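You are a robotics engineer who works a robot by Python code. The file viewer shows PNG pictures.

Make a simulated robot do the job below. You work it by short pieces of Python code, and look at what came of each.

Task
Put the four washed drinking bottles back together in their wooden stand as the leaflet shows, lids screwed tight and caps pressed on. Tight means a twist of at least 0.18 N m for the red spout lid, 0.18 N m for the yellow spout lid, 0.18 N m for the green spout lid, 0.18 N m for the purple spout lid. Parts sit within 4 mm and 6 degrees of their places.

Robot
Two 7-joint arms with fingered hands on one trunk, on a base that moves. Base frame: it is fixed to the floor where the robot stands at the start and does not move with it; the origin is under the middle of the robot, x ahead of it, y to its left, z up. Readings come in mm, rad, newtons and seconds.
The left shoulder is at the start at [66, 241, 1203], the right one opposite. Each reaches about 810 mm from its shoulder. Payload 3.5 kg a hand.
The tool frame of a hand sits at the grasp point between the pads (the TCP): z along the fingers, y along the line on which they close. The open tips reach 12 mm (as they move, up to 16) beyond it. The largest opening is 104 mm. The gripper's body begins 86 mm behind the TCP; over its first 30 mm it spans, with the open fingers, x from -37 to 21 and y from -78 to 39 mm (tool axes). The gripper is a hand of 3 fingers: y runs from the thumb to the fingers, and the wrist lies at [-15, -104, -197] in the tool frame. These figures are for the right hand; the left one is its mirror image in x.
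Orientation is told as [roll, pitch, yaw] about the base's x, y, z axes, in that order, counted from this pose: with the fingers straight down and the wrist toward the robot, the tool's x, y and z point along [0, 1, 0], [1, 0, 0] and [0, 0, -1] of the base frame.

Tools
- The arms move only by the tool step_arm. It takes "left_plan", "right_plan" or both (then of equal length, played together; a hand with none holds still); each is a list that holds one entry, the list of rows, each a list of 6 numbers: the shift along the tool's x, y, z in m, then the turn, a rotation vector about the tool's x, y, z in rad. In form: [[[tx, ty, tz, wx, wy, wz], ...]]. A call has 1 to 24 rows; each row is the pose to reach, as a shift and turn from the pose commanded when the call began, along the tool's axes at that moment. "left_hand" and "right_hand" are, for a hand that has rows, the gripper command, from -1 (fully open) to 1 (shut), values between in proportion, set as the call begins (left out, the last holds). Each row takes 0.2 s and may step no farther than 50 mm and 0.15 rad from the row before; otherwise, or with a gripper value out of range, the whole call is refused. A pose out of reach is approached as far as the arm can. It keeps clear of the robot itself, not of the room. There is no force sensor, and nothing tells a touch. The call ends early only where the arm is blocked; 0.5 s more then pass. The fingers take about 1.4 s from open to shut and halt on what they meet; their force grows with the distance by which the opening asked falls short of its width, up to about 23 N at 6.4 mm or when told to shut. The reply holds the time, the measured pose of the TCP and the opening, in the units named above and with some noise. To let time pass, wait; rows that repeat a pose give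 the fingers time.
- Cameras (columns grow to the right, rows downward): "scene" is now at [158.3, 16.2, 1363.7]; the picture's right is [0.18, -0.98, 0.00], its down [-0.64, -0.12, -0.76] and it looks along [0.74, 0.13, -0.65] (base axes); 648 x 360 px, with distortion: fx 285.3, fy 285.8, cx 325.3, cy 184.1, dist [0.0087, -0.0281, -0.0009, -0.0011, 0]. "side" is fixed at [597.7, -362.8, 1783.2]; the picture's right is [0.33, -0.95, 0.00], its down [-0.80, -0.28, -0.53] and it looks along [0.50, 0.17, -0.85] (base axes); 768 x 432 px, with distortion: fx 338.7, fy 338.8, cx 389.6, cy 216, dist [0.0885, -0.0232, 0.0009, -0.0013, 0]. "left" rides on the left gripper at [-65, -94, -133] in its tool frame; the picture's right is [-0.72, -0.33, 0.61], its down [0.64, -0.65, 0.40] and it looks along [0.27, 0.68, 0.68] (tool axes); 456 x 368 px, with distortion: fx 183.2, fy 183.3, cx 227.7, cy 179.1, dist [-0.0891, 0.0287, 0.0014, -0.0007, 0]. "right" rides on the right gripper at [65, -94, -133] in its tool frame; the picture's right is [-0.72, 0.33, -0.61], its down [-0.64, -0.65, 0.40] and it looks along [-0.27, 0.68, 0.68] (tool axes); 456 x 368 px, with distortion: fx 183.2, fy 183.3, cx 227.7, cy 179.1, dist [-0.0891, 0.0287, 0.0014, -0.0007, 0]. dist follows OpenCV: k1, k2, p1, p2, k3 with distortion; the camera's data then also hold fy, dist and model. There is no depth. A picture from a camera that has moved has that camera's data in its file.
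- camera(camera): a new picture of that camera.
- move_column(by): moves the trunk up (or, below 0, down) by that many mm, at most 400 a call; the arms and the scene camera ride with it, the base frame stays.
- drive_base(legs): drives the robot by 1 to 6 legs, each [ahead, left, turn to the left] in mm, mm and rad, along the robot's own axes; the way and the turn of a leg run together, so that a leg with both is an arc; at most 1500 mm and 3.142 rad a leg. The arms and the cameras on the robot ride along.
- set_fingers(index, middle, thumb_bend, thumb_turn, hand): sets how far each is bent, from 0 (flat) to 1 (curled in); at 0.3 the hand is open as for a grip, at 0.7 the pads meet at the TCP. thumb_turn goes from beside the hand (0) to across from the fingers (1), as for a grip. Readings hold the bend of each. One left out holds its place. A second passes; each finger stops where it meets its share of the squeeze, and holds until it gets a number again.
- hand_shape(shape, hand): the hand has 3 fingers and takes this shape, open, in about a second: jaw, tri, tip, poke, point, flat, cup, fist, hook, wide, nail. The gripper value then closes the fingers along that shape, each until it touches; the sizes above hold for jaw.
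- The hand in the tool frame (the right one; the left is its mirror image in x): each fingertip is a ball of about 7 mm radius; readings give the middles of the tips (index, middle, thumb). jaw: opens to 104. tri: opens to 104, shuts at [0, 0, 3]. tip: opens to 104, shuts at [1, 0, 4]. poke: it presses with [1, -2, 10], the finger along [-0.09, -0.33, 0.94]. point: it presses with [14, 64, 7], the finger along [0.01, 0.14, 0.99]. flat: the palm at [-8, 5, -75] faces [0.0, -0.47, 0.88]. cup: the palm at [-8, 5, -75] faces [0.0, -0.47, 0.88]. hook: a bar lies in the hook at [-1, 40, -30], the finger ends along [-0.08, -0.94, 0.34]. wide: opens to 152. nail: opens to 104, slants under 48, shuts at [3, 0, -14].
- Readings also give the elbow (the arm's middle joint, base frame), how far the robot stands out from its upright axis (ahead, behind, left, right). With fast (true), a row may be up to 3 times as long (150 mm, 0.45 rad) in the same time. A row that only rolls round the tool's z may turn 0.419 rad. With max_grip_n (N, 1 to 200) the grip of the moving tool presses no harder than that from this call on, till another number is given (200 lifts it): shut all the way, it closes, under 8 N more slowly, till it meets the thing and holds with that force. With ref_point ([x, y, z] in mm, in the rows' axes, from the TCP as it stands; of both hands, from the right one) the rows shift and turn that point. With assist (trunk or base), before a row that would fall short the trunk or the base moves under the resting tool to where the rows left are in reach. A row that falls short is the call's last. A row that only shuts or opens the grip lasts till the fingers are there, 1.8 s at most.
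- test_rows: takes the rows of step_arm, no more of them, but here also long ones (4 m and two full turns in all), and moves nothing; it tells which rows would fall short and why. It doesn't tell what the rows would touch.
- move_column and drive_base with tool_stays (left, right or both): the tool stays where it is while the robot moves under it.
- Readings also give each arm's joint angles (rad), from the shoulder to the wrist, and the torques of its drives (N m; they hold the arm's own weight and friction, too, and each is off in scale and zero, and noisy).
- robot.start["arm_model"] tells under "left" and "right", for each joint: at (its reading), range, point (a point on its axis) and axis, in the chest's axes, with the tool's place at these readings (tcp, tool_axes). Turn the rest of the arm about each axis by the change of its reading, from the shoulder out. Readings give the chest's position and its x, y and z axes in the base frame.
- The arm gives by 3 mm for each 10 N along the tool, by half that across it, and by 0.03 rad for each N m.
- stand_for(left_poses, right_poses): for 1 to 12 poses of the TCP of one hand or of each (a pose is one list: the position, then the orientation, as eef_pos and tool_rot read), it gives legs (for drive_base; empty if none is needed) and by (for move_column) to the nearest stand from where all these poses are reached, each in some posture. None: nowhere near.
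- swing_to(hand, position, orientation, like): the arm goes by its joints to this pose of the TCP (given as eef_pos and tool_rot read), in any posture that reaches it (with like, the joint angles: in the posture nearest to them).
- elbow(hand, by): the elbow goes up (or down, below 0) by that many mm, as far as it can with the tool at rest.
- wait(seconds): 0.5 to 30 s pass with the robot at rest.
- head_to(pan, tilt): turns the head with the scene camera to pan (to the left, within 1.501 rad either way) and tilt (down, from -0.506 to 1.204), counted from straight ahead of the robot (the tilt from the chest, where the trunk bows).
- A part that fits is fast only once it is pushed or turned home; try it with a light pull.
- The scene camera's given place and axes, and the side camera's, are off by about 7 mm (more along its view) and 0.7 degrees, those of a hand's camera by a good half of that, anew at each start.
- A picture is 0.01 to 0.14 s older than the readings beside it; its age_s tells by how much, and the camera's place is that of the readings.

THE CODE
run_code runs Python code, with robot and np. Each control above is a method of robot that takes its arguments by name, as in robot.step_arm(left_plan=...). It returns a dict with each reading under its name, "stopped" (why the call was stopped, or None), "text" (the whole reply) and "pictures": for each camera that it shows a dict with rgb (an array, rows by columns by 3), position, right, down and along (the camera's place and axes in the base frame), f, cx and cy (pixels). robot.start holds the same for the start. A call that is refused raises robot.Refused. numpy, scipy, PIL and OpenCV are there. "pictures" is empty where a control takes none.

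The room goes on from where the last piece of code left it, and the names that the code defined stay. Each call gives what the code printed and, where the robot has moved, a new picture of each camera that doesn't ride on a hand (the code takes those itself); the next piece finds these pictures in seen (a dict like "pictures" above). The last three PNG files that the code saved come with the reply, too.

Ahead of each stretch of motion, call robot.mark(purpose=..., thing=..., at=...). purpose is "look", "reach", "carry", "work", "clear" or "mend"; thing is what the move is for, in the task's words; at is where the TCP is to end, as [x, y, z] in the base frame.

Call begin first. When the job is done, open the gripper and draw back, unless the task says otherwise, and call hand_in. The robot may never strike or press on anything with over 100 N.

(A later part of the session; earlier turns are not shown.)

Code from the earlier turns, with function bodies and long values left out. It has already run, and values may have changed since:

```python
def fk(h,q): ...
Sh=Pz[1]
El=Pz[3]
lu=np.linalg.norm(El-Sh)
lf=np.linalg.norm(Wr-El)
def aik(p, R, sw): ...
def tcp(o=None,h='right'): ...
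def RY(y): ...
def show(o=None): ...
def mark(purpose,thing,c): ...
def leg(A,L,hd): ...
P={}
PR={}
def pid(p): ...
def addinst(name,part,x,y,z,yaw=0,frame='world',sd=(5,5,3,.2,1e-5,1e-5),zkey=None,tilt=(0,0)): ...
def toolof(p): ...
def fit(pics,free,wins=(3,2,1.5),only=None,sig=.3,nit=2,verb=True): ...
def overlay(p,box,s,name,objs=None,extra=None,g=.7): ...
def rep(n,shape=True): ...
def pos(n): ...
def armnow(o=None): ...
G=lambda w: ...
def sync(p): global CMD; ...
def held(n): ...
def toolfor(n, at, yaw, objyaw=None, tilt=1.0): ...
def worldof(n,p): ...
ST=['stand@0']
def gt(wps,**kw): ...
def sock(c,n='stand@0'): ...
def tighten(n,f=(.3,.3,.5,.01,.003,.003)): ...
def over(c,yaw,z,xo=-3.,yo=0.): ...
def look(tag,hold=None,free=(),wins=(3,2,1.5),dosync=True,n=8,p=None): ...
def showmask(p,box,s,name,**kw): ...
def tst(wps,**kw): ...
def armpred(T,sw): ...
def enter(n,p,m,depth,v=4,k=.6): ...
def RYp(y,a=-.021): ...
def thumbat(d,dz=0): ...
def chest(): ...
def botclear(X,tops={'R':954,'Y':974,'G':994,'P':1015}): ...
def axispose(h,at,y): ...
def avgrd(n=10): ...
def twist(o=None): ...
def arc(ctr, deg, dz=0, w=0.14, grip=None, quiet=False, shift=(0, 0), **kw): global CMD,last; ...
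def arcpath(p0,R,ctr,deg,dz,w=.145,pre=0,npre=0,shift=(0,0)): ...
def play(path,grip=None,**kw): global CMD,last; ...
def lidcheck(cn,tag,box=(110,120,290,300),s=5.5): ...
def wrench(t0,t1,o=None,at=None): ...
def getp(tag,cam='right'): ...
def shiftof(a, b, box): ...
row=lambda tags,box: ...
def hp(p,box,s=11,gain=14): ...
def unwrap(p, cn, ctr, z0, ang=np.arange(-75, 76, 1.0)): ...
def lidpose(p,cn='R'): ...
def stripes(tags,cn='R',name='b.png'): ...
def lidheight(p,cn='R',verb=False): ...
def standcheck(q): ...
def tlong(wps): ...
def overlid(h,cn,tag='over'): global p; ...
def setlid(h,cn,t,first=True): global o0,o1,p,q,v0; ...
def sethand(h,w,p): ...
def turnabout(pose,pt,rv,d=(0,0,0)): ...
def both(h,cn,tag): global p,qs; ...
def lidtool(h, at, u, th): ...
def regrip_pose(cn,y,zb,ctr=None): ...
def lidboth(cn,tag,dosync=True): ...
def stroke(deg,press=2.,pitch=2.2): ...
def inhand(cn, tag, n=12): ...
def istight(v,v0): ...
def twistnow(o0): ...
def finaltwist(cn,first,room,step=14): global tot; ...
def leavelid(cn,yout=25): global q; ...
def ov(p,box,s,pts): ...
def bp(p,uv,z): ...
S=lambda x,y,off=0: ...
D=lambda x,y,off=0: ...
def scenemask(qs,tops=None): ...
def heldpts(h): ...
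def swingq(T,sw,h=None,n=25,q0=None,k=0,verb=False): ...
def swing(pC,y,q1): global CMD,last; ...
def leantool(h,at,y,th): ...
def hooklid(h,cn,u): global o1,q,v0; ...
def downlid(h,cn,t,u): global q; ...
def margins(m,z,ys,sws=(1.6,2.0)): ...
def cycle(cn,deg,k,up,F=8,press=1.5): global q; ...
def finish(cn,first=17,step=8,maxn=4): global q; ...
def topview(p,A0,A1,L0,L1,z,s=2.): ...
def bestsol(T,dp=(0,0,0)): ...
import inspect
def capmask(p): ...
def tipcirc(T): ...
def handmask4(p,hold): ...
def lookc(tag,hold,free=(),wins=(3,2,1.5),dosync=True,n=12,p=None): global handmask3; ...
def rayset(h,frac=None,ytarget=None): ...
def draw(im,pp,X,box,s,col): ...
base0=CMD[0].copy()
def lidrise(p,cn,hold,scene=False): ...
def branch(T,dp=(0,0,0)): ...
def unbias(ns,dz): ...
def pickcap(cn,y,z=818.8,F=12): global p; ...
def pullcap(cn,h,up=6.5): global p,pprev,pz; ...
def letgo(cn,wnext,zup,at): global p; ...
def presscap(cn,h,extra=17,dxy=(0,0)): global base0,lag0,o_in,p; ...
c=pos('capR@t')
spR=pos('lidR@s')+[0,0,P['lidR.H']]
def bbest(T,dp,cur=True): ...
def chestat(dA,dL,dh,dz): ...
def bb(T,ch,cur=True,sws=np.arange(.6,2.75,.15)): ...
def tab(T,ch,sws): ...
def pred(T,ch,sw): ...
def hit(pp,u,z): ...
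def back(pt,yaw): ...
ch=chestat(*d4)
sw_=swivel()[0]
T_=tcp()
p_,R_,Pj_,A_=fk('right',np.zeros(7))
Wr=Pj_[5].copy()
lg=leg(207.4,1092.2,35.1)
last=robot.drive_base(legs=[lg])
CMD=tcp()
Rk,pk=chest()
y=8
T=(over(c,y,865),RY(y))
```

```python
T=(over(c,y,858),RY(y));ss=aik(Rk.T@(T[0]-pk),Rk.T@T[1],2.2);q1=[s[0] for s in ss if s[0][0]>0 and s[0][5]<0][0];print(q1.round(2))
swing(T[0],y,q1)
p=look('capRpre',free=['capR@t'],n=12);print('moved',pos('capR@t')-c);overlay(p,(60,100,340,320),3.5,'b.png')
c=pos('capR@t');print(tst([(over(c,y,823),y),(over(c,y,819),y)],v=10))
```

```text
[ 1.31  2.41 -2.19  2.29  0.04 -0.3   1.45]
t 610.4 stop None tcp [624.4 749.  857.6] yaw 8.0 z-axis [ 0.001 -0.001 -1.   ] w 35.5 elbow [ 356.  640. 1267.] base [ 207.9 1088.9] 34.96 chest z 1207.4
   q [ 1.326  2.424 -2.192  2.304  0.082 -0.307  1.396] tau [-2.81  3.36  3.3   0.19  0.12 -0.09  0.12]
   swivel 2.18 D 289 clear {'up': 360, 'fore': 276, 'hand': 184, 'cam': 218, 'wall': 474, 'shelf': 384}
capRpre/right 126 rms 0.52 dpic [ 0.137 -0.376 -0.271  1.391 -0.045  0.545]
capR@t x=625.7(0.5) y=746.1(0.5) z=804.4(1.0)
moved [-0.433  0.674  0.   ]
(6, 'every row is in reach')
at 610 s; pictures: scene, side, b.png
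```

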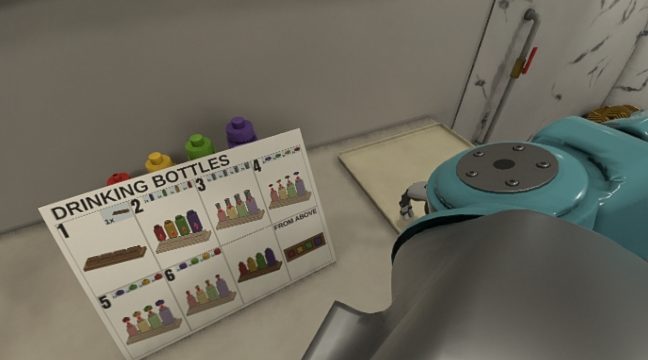

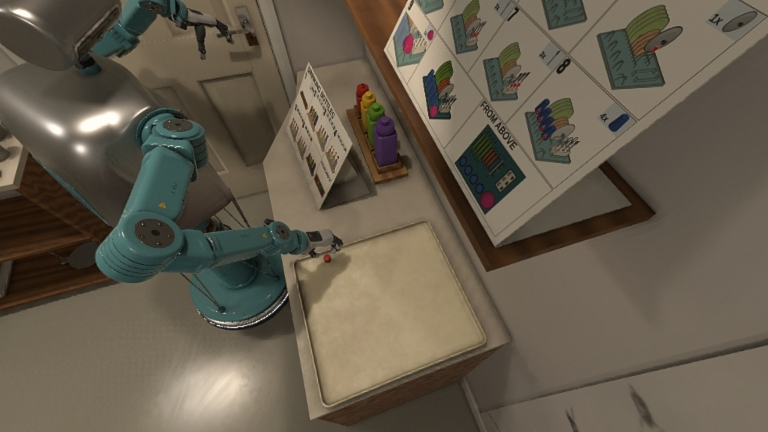

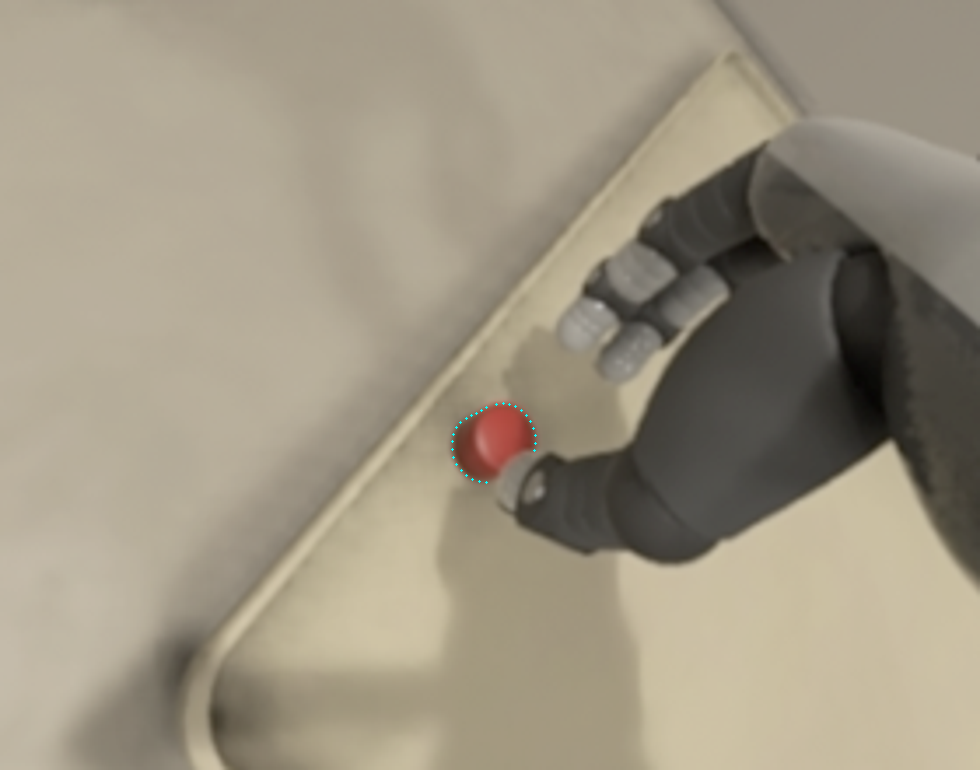

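```python
print([hit(p,(60+a/3.5-.5,100+b/3.5-.5),816) for a,b in((452,378),(350,497),(560,253))])
y=4
W_=[(over(c,y,823,-2.5,.8),RYp(y,-.01)),(over(c,y,818.8,-2.5,.8),RYp(y,-.01))];print(tst(W_,v=8))
print('index tip outer L',(W_[1][0]+W_[1][1]@[6.3,24.5,4])[1]+7)
```

```text
[array([629., 771., 816.]), array([582., 771., 816.]), array([703., 770., 816.])]
(7, 'every row is in reach')
index tip outer L 763.4979779192587
at 610 s; pictures: scene, side
```

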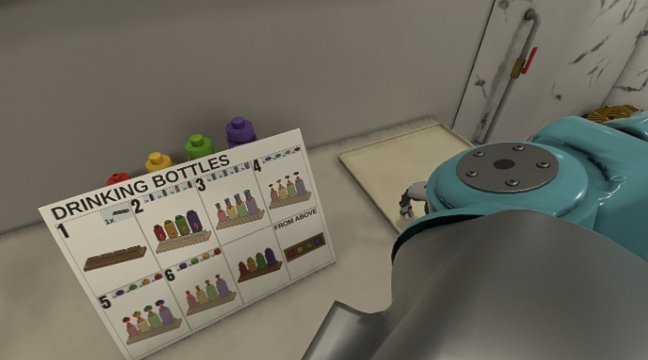

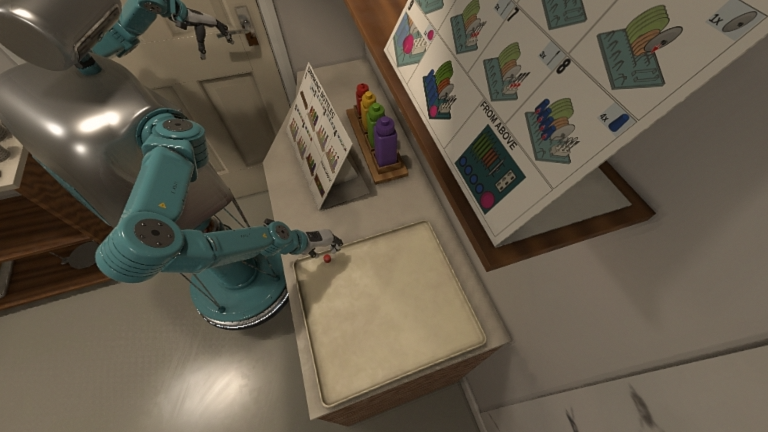

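```python
cn='R';h=pickcap('R',y);armnow()
```

```text
t 612.2 stop None tcp [625.8 748.6 816.7] yaw 4.2 z-axis [ 0.001 -0.002 -1.   ] w 35.5 elbow [ 356.  632. 1219.] base [ 207.9 1088.8] 34.96 chest z 1207.5
   q [ 1.529  2.396 -2.375  2.232  0.017 -0.394  1.407] tau [-2.64  1.78  2.86  0.61 -0.06  0.06  0.08]
lag [ 1.034  0.134 -2.1  ]
capRlow/right 74 rms 0.41 dpic [ 0.023  0.573 -0.982  1.1   -0.345  0.573]
cap in tool [-2.315  0.398 12.896]
t 612.6 stop None tcp [626.1 747.2 819.5] yaw 4.2 z-axis [ 0.003 -0.002 -1.   ] w 35.5 elbow [ 355.  633. 1223.] base [ 207.9 1088.8] 34.96 chest z 1207.5
   q [ 1.52   2.398 -2.367  2.238  0.021 -0.394  1.407] tau [-3.13  1.72  3.13  0.93  0.01  0.    0.14]
capRlow/right 77 rms 0.42 dpic [-0.268  0.206 -0.938  1.977 -0.832  0.678]
cap in tool [-2.467  0.476 15.384]
   grip t 614.3 w 14.5 [[6.0, 11.5, 3.5], [-11.0, 13.6, 4.5], [0.6, -17.2, 1.9]] None
t 615.8 stop None tcp [624.2 747.5 859.7] yaw 4.2 z-axis [ 0.001  0.    -1.   ] w 15.1 elbow [ 351.  641. 1261.] base [ 207.9 1088.8] 34.96 chest z 1207.5
   q [ 1.349  2.438 -2.197  2.33   0.108 -0.375  1.41 ] tau [-3.09  3.34  3.44  0.17  0.03  0.07  0.1 ]
[[6.5, 11.2, 2.7], [-10.6, 12.6, 3.5], [0.6, -17.2, 1.9]] [-3.156 -1.607] 16.039057887466768
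capRlift/right 105 rms 0.45 dpic [ 0.074 -0.475 -0.372  1.955 -0.279  0.523]
capR@h x=-3.2(0.4) y=-0.9(0.7) z=14.4(0.8) ax=0.0093(35.0) ay=-0.0134(30.0)
   held pts,rms (19, np.float64(0.20203104295198934))
   sync: actual-cmd [ 0.33  0.3  -0.31] [-0.5  7.1  1.5]  reading-actual [-0.49 -1.49 -0.16]
   swivel 2.15 D 283 clear {'up': 361, 'fore': 273, 'hand': 185, 'cam': 214, 'wall': 476, 'shelf': 387}
at 616 s; pictures: scene, side, a.png
```

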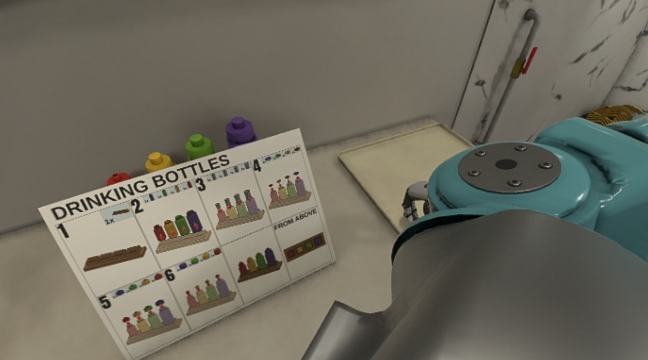

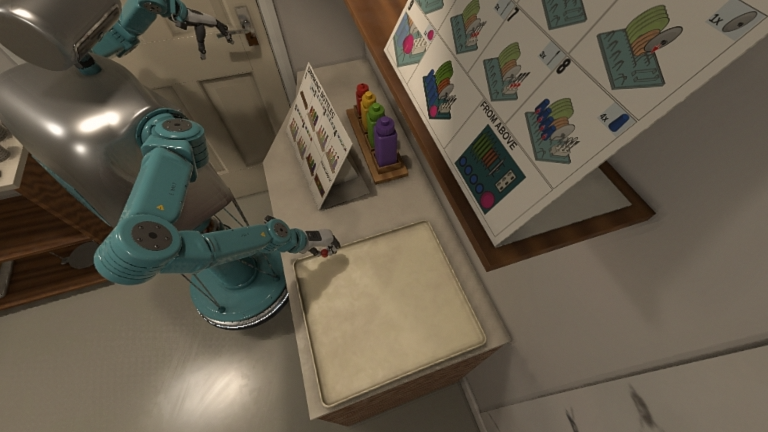

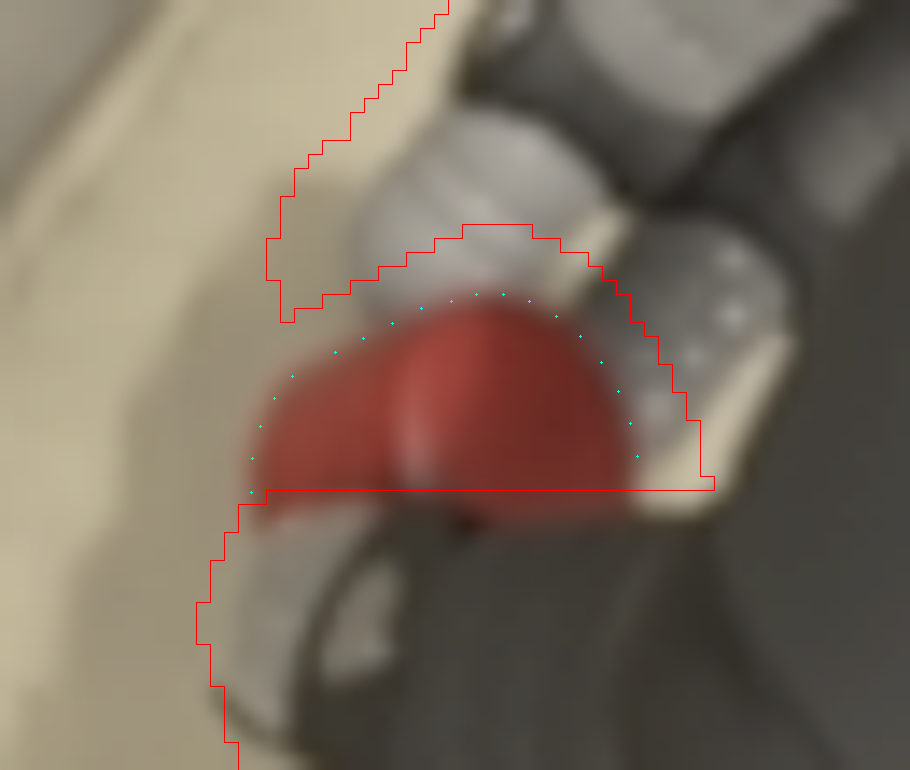

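```python
tighten(h,(1,.6,1,1e-5,.03,.03));y=45;sp=spR.copy()
T=toolfor(h,sp+[0,0,12],y,tilt=0)
WA=[((760,750,955),16),((895,865,1045),34)]
WB=[((920,970,1068),40),((925,1080,1068),43),((927,1215,1044),y),(T[0]+[0,-8,22],y),T]
print(tst(WA),tst(WA+WB),tlong(WA+WB+[(T[0]-[0,0,42],y)]))
Rk,pk=chest();T2=(np.array([895,865,1045.]),RY(34))
for sw in(1.4,1.6):
    ss=aik(Rk.T@(T2[0]-pk),Rk.T@T2[1],sw);k=[i for i,s in enumerate(ss) if s[0][0]>0 and s[0][5]<0][0]
    q1,cl=swingq(T2,sw,None,n=7,k=k,verb=sw==1.6);print(sw,q1.round(2),cl)
for sw in(1.3,1.6,1.9):print(armpred((T[0]-[0,0,26],RY(y)),sw))
```

```text
(10, 'every row is in reach') (21, 'right hand would fall short: row 17, 18, 19, 20, 21 (row 17: joint 2, 7 at its end (1 is at the shoulder); short by 43.0 mm and 0.0 rad; another posture of the arm reache') right hand would fall short: row 5, 6, 7, 8 (row 5: joint 2, 7 at its end (1 is at the shoulder); short by 56.0 mm and 0.017 rad; another posture of t
1.4 [ 1.6   1.71 -1.37  1.62  1.63 -1.03 -0.07] {'up': 318, 'fore': 173, 'hand': 112, 'cam': 96, 'wall': 180, 'shelf': 95, 'bot': 137, 'low': 41, 'tipleaf': 131, 'tipwall': 133, 'up-tilt': -13}
0.00 [624. 748. 859.] [ 352.  640. 1262.] {'up': 361, 'fore': 273, 'hand': 184, 'cam': 212, 'wall': 476, 'shelf': 387, 'bot': 368, 'low': 41, 'tipleaf': 184, 'tipwall': 407, 'up-tilt': 0}
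0.17 [690. 704. 885.] [ 393.  639. 1273.] {'up': 361, 'fore': 256, 'hand': 198, 'cam': 194, 'wall': 413, 'shelf': 329, 'bot': 363, 'low': 67, 'tipleaf': 231, 'tipwall': 341, 'up-tilt': -10}
0.33 [753. 689. 918.] [ 432.  642. 1279.] {'up': 361, 'fore': 233, 'hand': 199, 'cam': 174, 'wall': 352, 'shelf': 271, 'bot': 347, 'low': 100, 'tipleaf': 255, 'tipwall': 277, 'up-tilt': -17}
0.50 [808. 703. 951.] [ 470.  648. 1279.] {'up': 360, 'fore': 205, 'hand': 182, 'cam': 150, 'wall': 295, 'shelf': 216, 'bot': 314, 'low': 132, 'tipleaf': 252, 'tipwall': 222, 'up-tilt': -19}
0.67 [851. 742. 980.] [ 504.  658. 1274.] {'up': 355, 'fore': 187, 'hand': 154, 'cam': 122, 'wall': 247, 'shelf': 168, 'bot': 264, 'low': 161, 'tipleaf': 225, 'tipwall': 178, 'up-tilt': -16}
0.83 [ 880.  799. 1010.] [ 535.  669. 1264.] {'up': 345, 'fore': 184, 'hand': 127, 'cam': 106, 'wall': 209, 'shelf': 127, 'bot': 201, 'low': 191, 'tipleaf': 182, 'tipwall': 149, 'up-tilt': -10}
1.00 [ 895.  865. 1045.] [ 561.  681. 1250.] {'up': 329, 'fore': 195, 'hand': 112, 'cam': 119, 'wall': 180, 'shelf': 95, 'bot': 137, 'low': 227, 'tipleaf': 131, 'tipwall': 133, 'up-tilt': 0}
1.6 [ 0.87  1.78 -0.79  1.62  1.78 -0.88 -0.1 ] {'up': 329, 'fore': 184, 'hand': 112, 'cam': 106, 'wall': 180, 'shelf': 95, 'bot': 137, 'low': 41, 'tipleaf': 131, 'tipwall': 133, 'up-tilt': -19}
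(556, {'up': 92, 'fore': 60, 'hand': 91, 'cam': 36, 'wall': 132, 'shelf': 169})
(556, {'up': 109, 'fore': 72, 'hand': 91, 'cam': 36, 'wall': 132, 'shelf': 162})
(556, {'up': 130, 'fore': 82, 'hand': 91, 'cam': 36, 'wall': 132, 'shelf': 150})
at 616 s; pictures: scene, side
```

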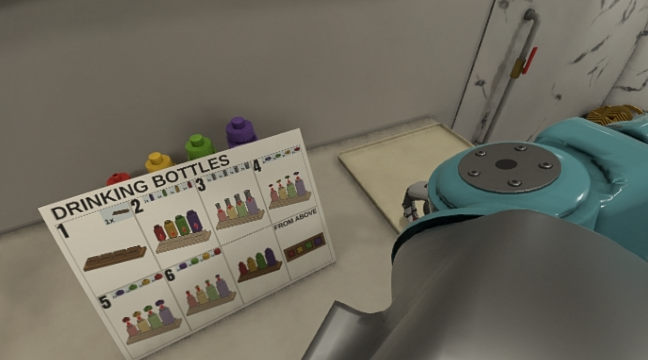

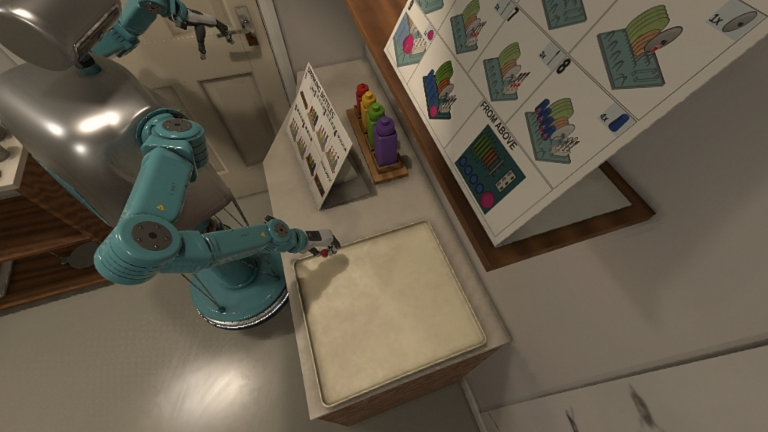

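```python
for tp,yy in(((915,940,1066),40),((920,975,1070),42),((922,1000,1072),45)):
  T2=(np.array(tp,float),RY(yy))
  for sw in(1.35,1.5):
    ss=aik(Rk.T@(T2[0]-pk),Rk.T@T2[1],sw);k=[i for i,s in enumerate(ss) if s[0][0]>0 and s[0][5]<0][0]
    q1,cl=swingq(T2,sw,None,n=31,k=k);print(tp,sw,q1.round(2),cl)
```

```text
(915, 940, 1066) 1.35 [ 1.81  1.51 -1.5   1.55  1.6  -1.11 -0.04] {'up': 278, 'fore': 132, 'hand': 92, 'cam': 53, 'wall': 152, 'shelf': 74, 'bot': 69, 'low': 41, 'tipleaf': 112, 'tipwall': 113, 'up-tilt': -12}
(915, 940, 1066) 1.5 [ 2.82  1.45 -2.62  1.55  1.71 -1.   -0.05] {'up': 288, 'fore': 74, 'hand': 47, 'cam': 9, 'wall': 152, 'shelf': 74, 'bot': 64, 'low': -1, 'tipleaf': 112, 'tipwall': 113, 'up-tilt': -5}
(920, 975, 1070) 1.35 [ 1.77  1.42 -1.45  1.53  1.58 -1.12 -0.01] {'up': 258, 'fore': 117, 'hand': 83, 'cam': 36, 'wall': 144, 'shelf': 70, 'bot': 38, 'low': 41, 'tipleaf': 116, 'tipwall': 107, 'up-tilt': -13}
(920, 975, 1070) 1.5 [ 2.38  1.4  -2.16  1.53  1.69 -1.01 -0.02] {'up': 273, 'fore': 86, 'hand': 56, 'cam': 12, 'wall': 144, 'shelf': 70, 'bot': 38, 'low': 18, 'tipleaf': 116, 'tipwall': 108, 'up-tilt': -4}
(922, 1000, 1072) 1.35 [ 1.75  1.36 -1.43  1.5   1.59 -1.12 -0.03] {'up': 243, 'fore': 108, 'hand': 77, 'cam': 26, 'wall': 138, 'shelf': 68, 'bot': 24, 'low': 41, 'tipleaf': 121, 'tipwall': 103, 'up-tilt': -13}
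(922, 1000, 1072) 1.5 [ 2.21  1.35 -1.99  1.5   1.7  -1.02 -0.04] {'up': 260, 'fore': 86, 'hand': 57, 'cam': 9, 'wall': 138, 'shelf': 68, 'bot': 21, 'low': 24, 'tipleaf': 120, 'tipwall': 106, 'up-tilt': -6}
at 616 s; pictures: none, as the robot has not moved
```

```python
T2=(np.array([912,930,1064.]),RY(40));ss=aik(Rk.T@(T2[0]-pk),Rk.T@T2[1],1.33);k=[i for i,s in enumerate(ss) if s[0][0]>0 and s[0][5]<0][0]
q1,cl=swingq(T2,1.33,None,n=31,k=k);print(q1.round(2),cl)
assert 1.3<q1[0]<2.1 and cl['cam']>45 and cl['low']>35
mark('carry','red cap',T[0]-[0,0,24])
swing(T2[0],40,q1)
WB=[((921,990,1070),41),((925,1085,1069),43),((927,1215,1046),y),(T[0]+[0,-8,24],y),T]
print(tst(WB),tlong(WB+[(T[0]-[0,0,42],y)]),last['right_fingertips'])
```

```text
[ 1.49  1.53 -1.17  1.56  1.6  -1.12 -0.06] {'up': 282, 'fore': 145, 'hand': 99, 'cam': 66, 'wall': 155, 'shelf': 76, 'bot': 79, 'low': 41, 'tipleaf': 111, 'tipwall': 116, 'up-tilt': -16}
t 619.3 stop None tcp [ 912.3  929.9 1064.8] yaw 39.9 z-axis [ 0.003 -0.003 -1.   ] w 15.3 elbow [ 602.  711. 1207.] base [ 207.9 1088.8] 34.96 chest z 1206.6
   q [ 1.56   1.534 -1.241  1.571  1.593 -1.117 -0.054] tau [ 5.12  2.22  5.16 -0.66  0.29  0.41  0.16]
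   swivel 1.33 D 451 clear {'up': 282, 'fore': 181, 'hand': 106, 'cam': 115, 'wall': 156, 'shelf': 76}
(11, 'every row is in reach') every row is in reach [[6.5, 11.2, 2.7], [-10.6, 12.6, 3.5], [-0.2, -17.3, 3.2]]
at 619 s; pictures: scene, side
```

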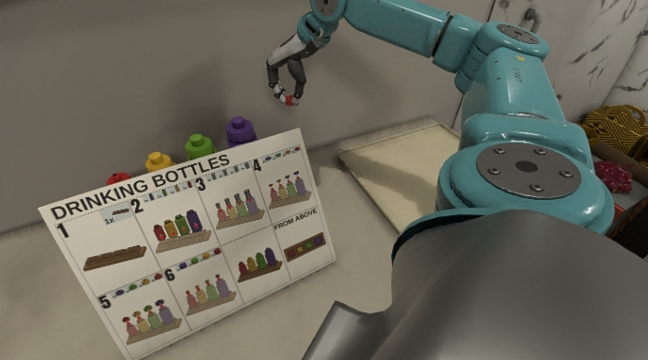

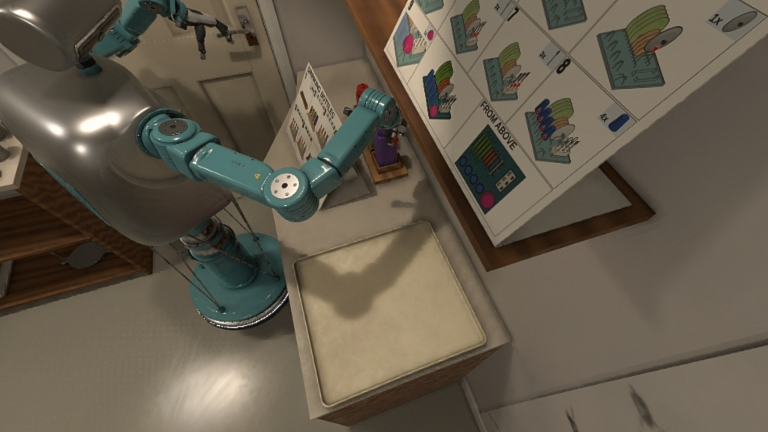

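```python
gt(WB,rnd=22,v=38)
p=lookc('capRover',h,n=16);showmask(p,(150,160,290,290),7,'a.png')
print(worldof(h,p)[0]-sp,last['right_fingertips'])
```

```text
t 622.4 stop None tcp [ 928.2 1322.8  998.3] yaw 44.9 z-axis [ 0.001 -0.001 -1.   ] w 14.1 elbow [ 691. 1018. 1179.] base [ 207.9 1088.8] 34.96 chest z 1206.6
   q [ 1.592  0.415 -1.339  0.822  1.218 -1.012  0.253] tau [12.28  0.5   3.71  0.26  0.08  0.39  0.14]
   swivel 1.36 D 555 clear {'up': 102, 'fore': 82, 'hand': 105, 'cam': 58, 'wall': 132, 'shelf': 143}
capRover/right 550 rms 0.64 dpic [ 0.832  0.143  0.728  0.698 -0.313 -0.531]
   poor fit: {'botR@s': 0.65, 'botY@s': 0.99, 'capY@s': 0.99}
capR@h x=-3.8(0.4) y=-1.0(0.5) z=14.0(0.6) ax=0.0101(27.2) ay=-0.0196(26.0)
   held pts,rms (20, np.float64(0.34642320932116333))
   sync: actual-cmd [0.28 0.38 1.18] [ 0.9  0.9 -1.8]  reading-actual [ 0.04 -0.18  0.32]
[ 0.635 -0.066 13.507] [[5.9, 11.1, 3.6], [-10.6, 12.6, 3.5], [-0.2, -17.3, 3.2]]
at 622 s; pictures: scene, side, a.png
```

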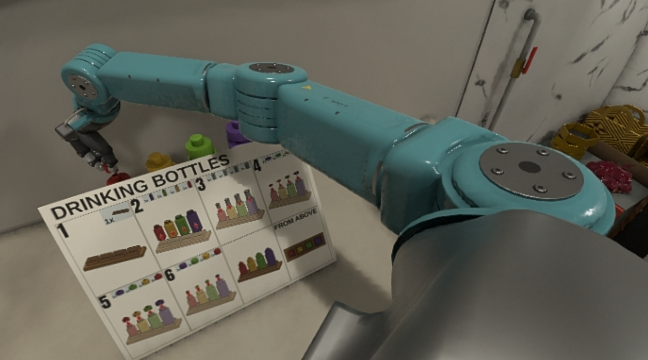

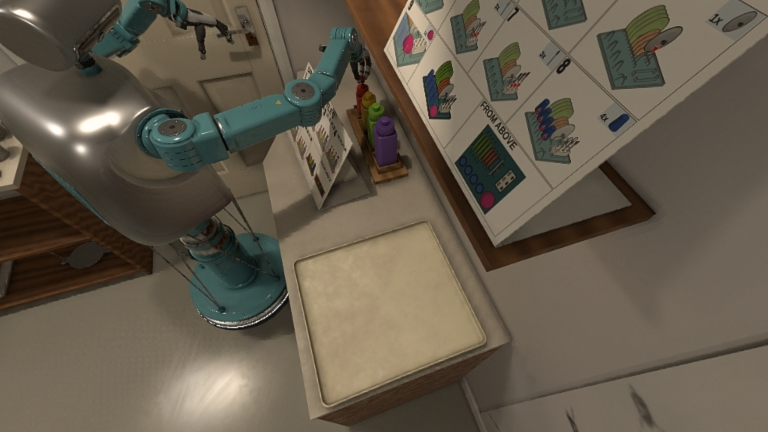

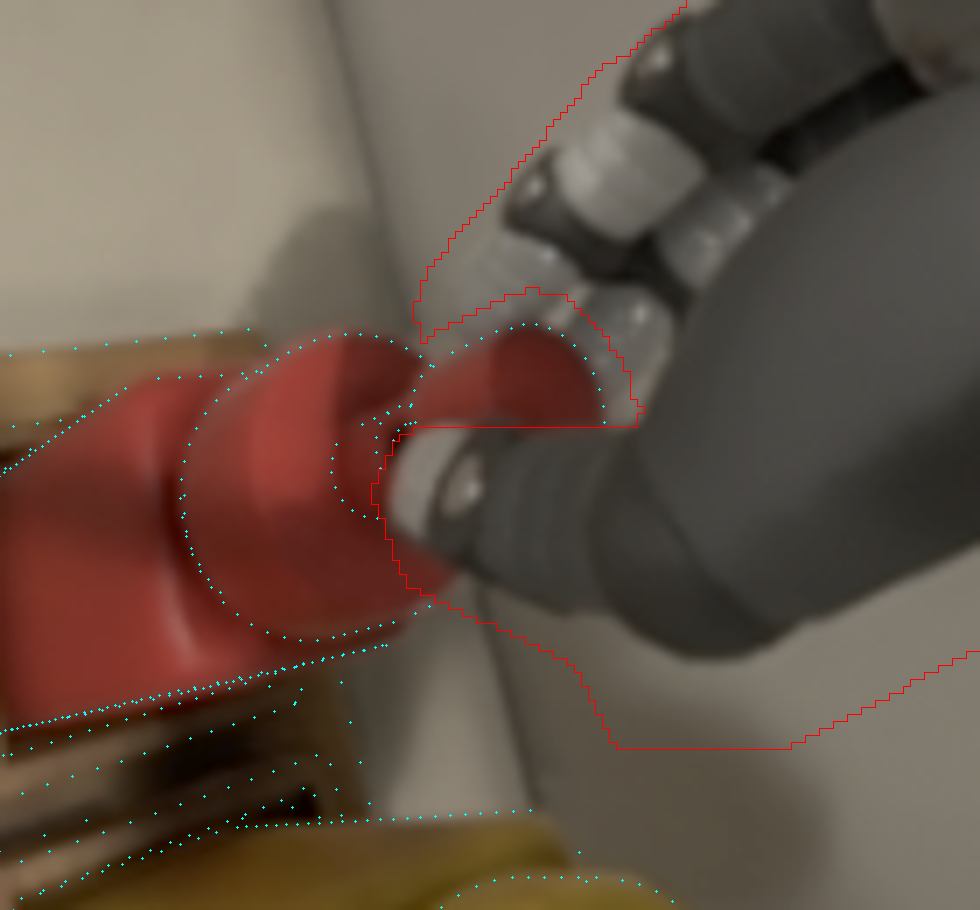

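```python
fr=[b+e for b in('botY@s','botR@s') for e in('.x','.y','.yaw')]+['lidY@s.x','lidY@s.y']
for k in fr:PR[k]=(P[k],.04 if k.endswith('yaw') else .8)
p['objs']=[n for n in p['objs'] if n!='capY@s']
for w in(3,2,1.5):st=fit([p],lambda k:k.startswith((pid(p)+'.',h+'.'))or k in fr,wins=(w,),verb=w==1.5)
print({n:(v[0],round(float(v[1]),2)) for(i,n),v in st.items()})
for b in('botY@s','botR@s','lidY@s'):rep(b,False)
sync(p);print(worldof(h,p)[0]-sp,held(h)[0])
lag,f=enter(h,p,sp,5,v=4,k=.7)
p=lookc('capRin',h,n=16,dosync=False);showmask(p,(150,160,290,290),7,'a.png')
print(worldof(h,p)[0]-sp,'actual-cmd',toolof(p)[0]-CMD[0]);armnow()
```

```text
capRover/right 557 rms 0.44 dpic [ 0.549  0.223  1.018 -0.509 -0.119 -1.546]
{'stand@0': (213, 0.4), 'botR@s': (109, 0.43), 'botY@s': (71, 0.6), 'botG@s': (11, 0.12), 'lidR@s': (58, 0.47), 'lidY@s': (75, 0.39), 'capR@h': (20, 0.35)}
botY@s x=927.4(0.2) y=1233.6(0.2) z=824.5(1.0) yaw=-0.0070(11.3)
botR@s x=928.2(0.3) y=1318.6(0.1) z=824.5(1.0) yaw=-0.0822(5.0)
lidY@s x=927.5(0.2) y=1233.8(0.2) z=956.6(0.7) yaw=-0.0000(10.0) ax=0.0001(3.9) ay=0.0001(4.0)
   sync: actual-cmd [ 0.01 -0.13 -0.42] [-1.6 -0.1 -0.1]  reading-actual [ 0.03 -0.05  0.74]
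[ 0.643 -0.223 13.091] [-3.766 -1.005 14.047]
t 624.1 stop None tcp [ 926.4 1323.7  977.6] yaw 45.0 z-axis [ 0.004  0.001 -1.   ] w 13.4 elbow [ 688. 1022. 1171.] base [ 207.9 1088.8] 34.96 chest z 1206.6
   q [ 1.557  0.412 -1.34   0.82   1.201 -0.979  0.262] tau [12.87  0.65  3.81  0.86  0.1   0.45  0.19]
lag [-1.205  0.571 -1.869] force [ 0.391  0.058 -1.044] [[5.9, 11.1, 3.6], [-12.5, 11.8, 3.6], [-0.2, -17.3, 3.2]]
capRin/right 542 rms 0.49 dpic [ 1.152 -0.427  0.88  -0.633 -1.193 -0.686]
   poor fit: {'lidR@s': 0.75, 'capY@s': 0.89}
capR@h x=-3.6(0.3) y=-1.0(0.5) z=14.0(0.6) ax=0.0076(26.8) ay=-0.0174(24.9)
   held pts,rms (20, np.float64(0.2895321235445675))
[-0.787  1.094 -6.505] actual-cmd [-0.677  0.948 -1.558]
   swivel 1.36 D 555 clear {'up': 95, 'fore': 67, 'hand': 93, 'cam': 39, 'wall': 133, 'shelf': 163}
at 624 s; pictures: scene, side, a.png
```

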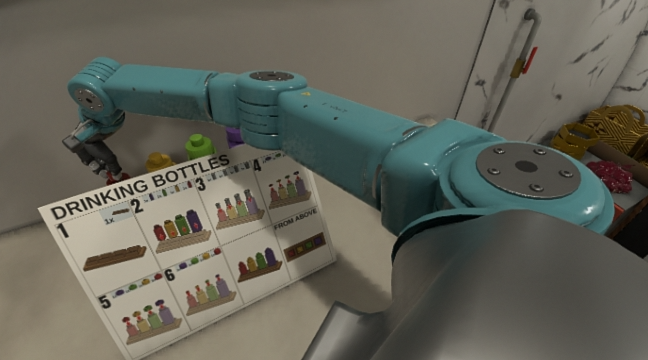

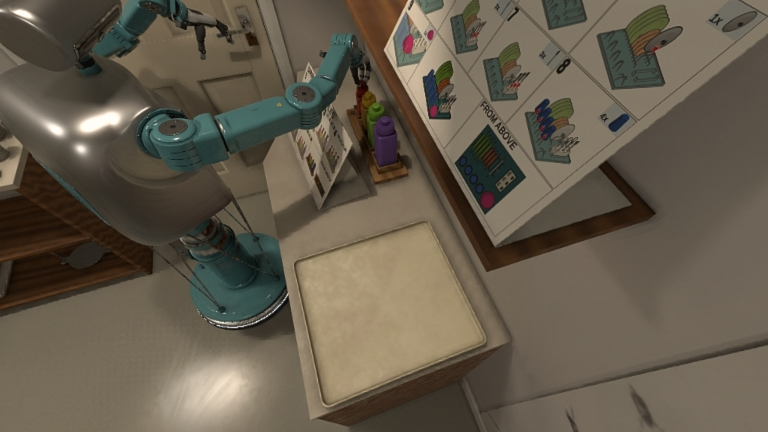

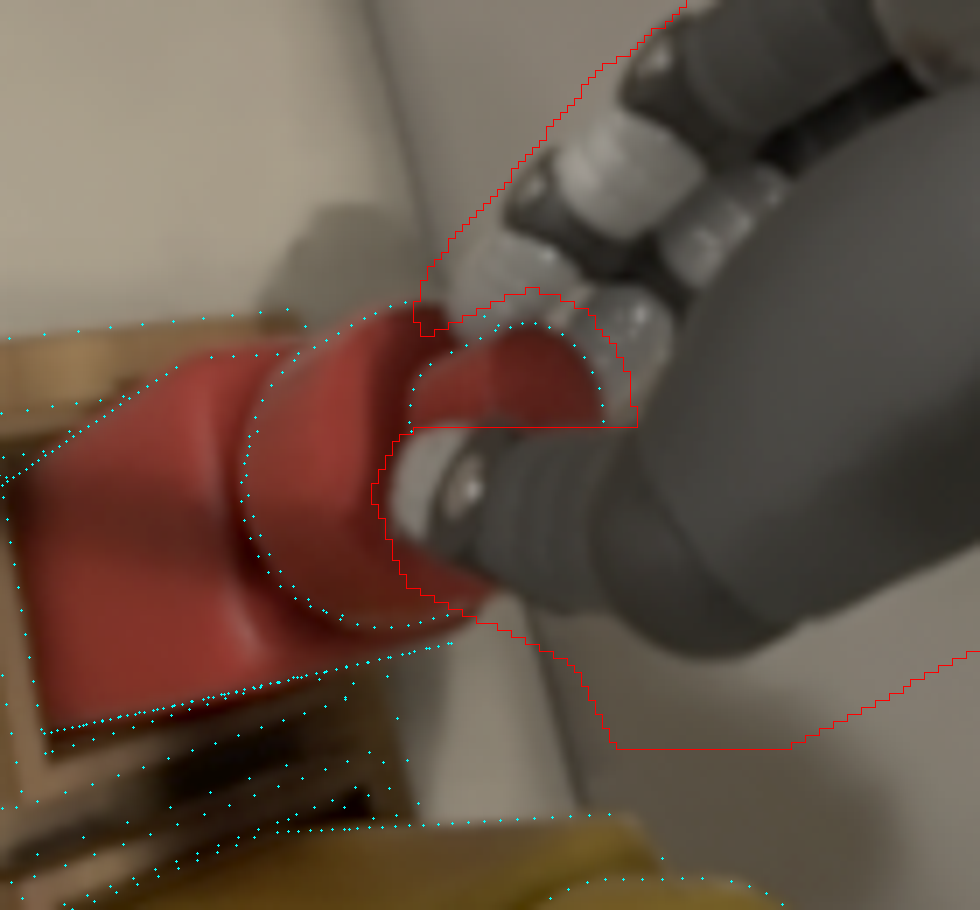

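```python
presscap('R',h,17,(.7,-1.0));armnow()
```

```text
t 626.4 stop None tcp [ 927.3 1325.1  970.9] yaw 45.2 z-axis [ 0.003  0.011 -1.   ] w 11.9 elbow [ 687. 1022. 1166.] base [ 207.9 1088.8] 34.96 chest z 1207.4
   q [ 1.538  0.403 -1.33   0.796  1.201 -0.953  0.244] tau [ 3.74  0.23 -0.16 -1.87  0.14 -1.12 -0.06]
lag [ 0.273  2.398 14.995] force [-0.448  0.453 14.454] [[3.1, 9.1, 2.7], [-10.3, 11.9, 4.0], [-1.1, -16.1, 2.3]]
capRp/right 522 rms 0.46 dpic [ 0.094  0.309  0.079 -1.824 -1.371  0.314]
   poor fit: {'capY@s': 0.83}
capR@h x=-6.3(0.4) y=-1.0(0.5) z=12.9(0.6) ax=0.0195(27.4) ay=-0.0126(26.2)
   held pts,rms (18, np.float64(0.3002940704931443))
cap - spout top [  1.207   0.736 -13.454] actual-cmd [-1.343  3.327 12.136]
   swivel 1.35 D 557 clear {'up': 94, 'fore': 62, 'hand': 91, 'cam': 35, 'wall': 132, 'shelf': 170}
at 626 s; pictures: scene, side, a.png
```

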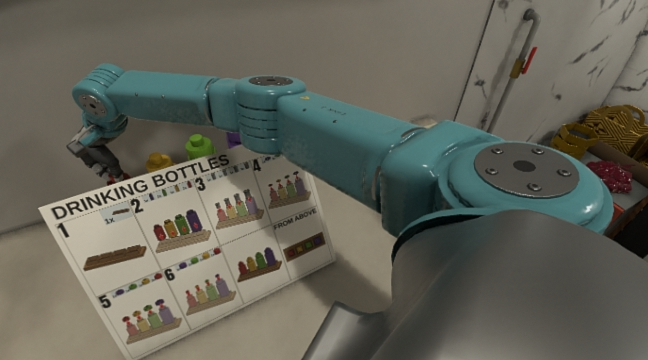

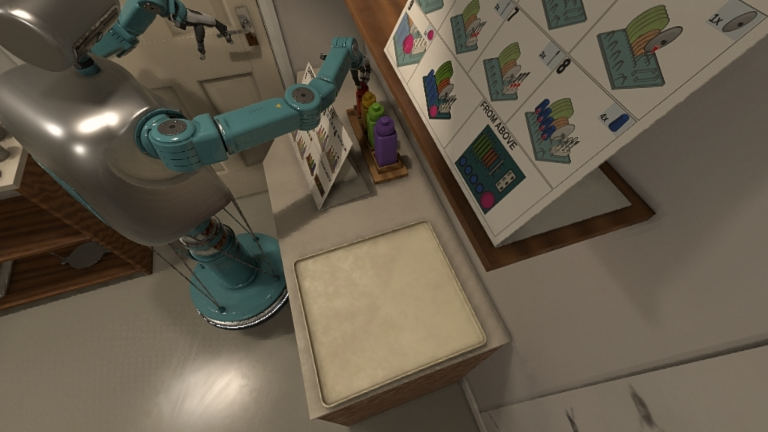

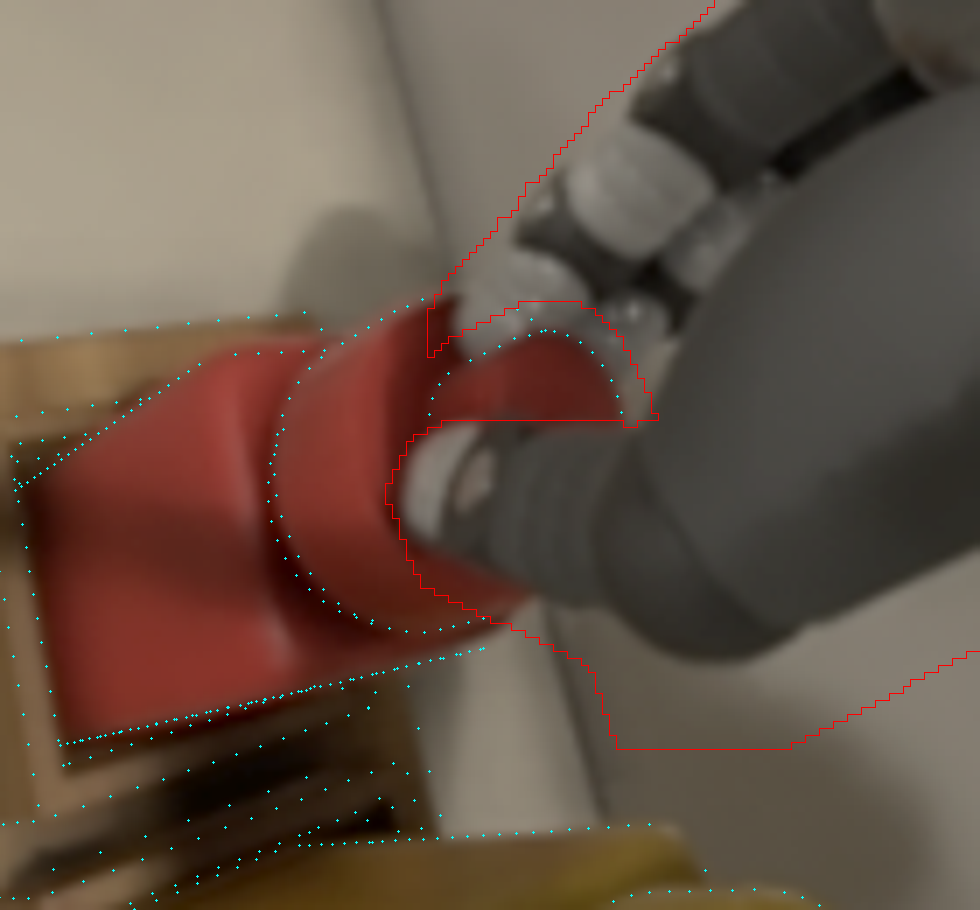

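```python
base0=base0+[-1.2,2.0,0]
pullcap('R',h,9)
```

```text
t 627.8 stop None tcp [ 925.7 1325.   978.4] yaw 45.0 z-axis [-0.002  0.002 -1.   ] w 11.3 elbow [ 691. 1021. 1168.] base [ 207.9 1088.8] 34.96 chest z 1208.5
   q [ 1.55   0.414 -1.326  0.827  1.192 -0.983  0.264] tau [13.37 -0.33  4.12  0.91  0.19  0.3   0.21]
lag [-0.151  0.275  1.36 ] force [ 1.322  0.553 -1.065] [[5.9, 7.9, 2.1], [-10.3, 11.9, 4.0], [-0.1, -16.9, 2.0]]
TCP rose [-1.623 -0.122  7.5  ]
capRpull/right 301 rms 0.48 dpic [ 0.303  0.267  0.937  0.5   -0.078 -1.3  ]
   start 0 lid moved [-1.5  0.1  5.7] (32, np.float64(0.3241712702069847))
   start 4 lid moved [-1.9 -0.   6.3] (32, np.float64(0.30579797918306467))
at 628 s; pictures: scene, side, a.png
```

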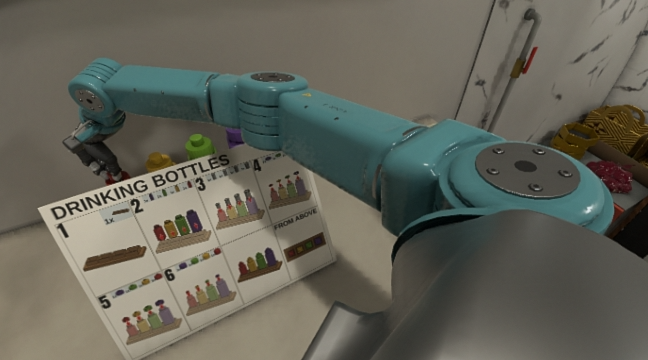

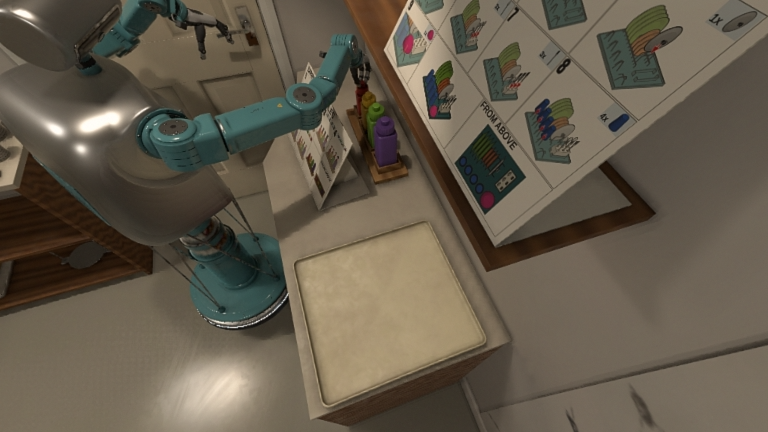

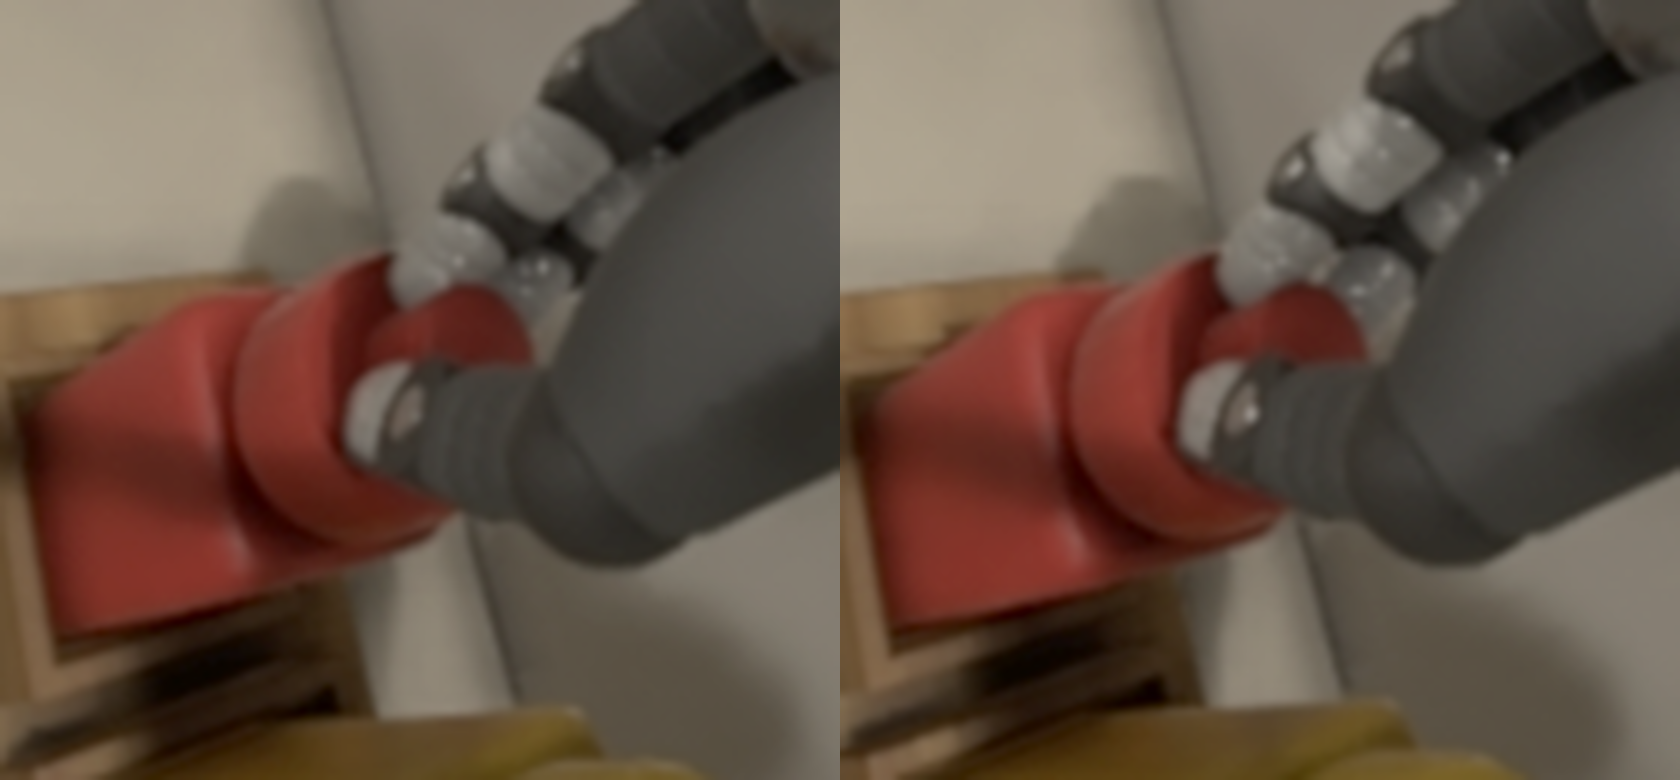

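```python
addinst('botR@x','botR',*pos('botR@s')[:2]+[-1,0],830.5,yaw=P['botR@s.yaw'],sd=(2,2,.7,.06,.015,.015))
addinst('lidR@x','lidR',*pos('lidR@s')[:2]+[-1.5,0],936.6+6,sd=(2,2,.7,1e-5,.01,.01))
p['objs']=[n for n in ST if n not in('botR@s','lidR@s','capY@s')]+['botR@x','lidR@x',h];p['mask']=handmask4(p,h)
for w in(4,3,2,1.5):st=fit([p],lambda k:k.startswith((pid(p)+'.','botR@x.','lidR@x.')),wins=(w,),verb=w==1.5)
rep('botR@x',False);rep('lidR@x',False);print(st[(pid(p),'botR@x')],sock('R'))
overlay(p,(120,180,260,300),7,'a.png')
```

```text
capRpull/right 527 rms 0.44 dpic [ 0.345  0.285  0.989  0.295  0.22  -0.977]
botR@x x=927.0(0.7) y=1318.0(0.2) z=830.9(0.6) yaw=-0.0759(5.4) ax=-0.0095(2.7) ay=0.0066(7.8)
lidR@x x=927.7(0.4) y=1319.7(0.2) z=942.9(0.6) ax=0.0030(9.3) ay=0.0004(9.8)
(105, np.float64(0.4396238398180267)) [ 929.536 1319.675  824.   ]
at 628 s; pictures: a.png
```

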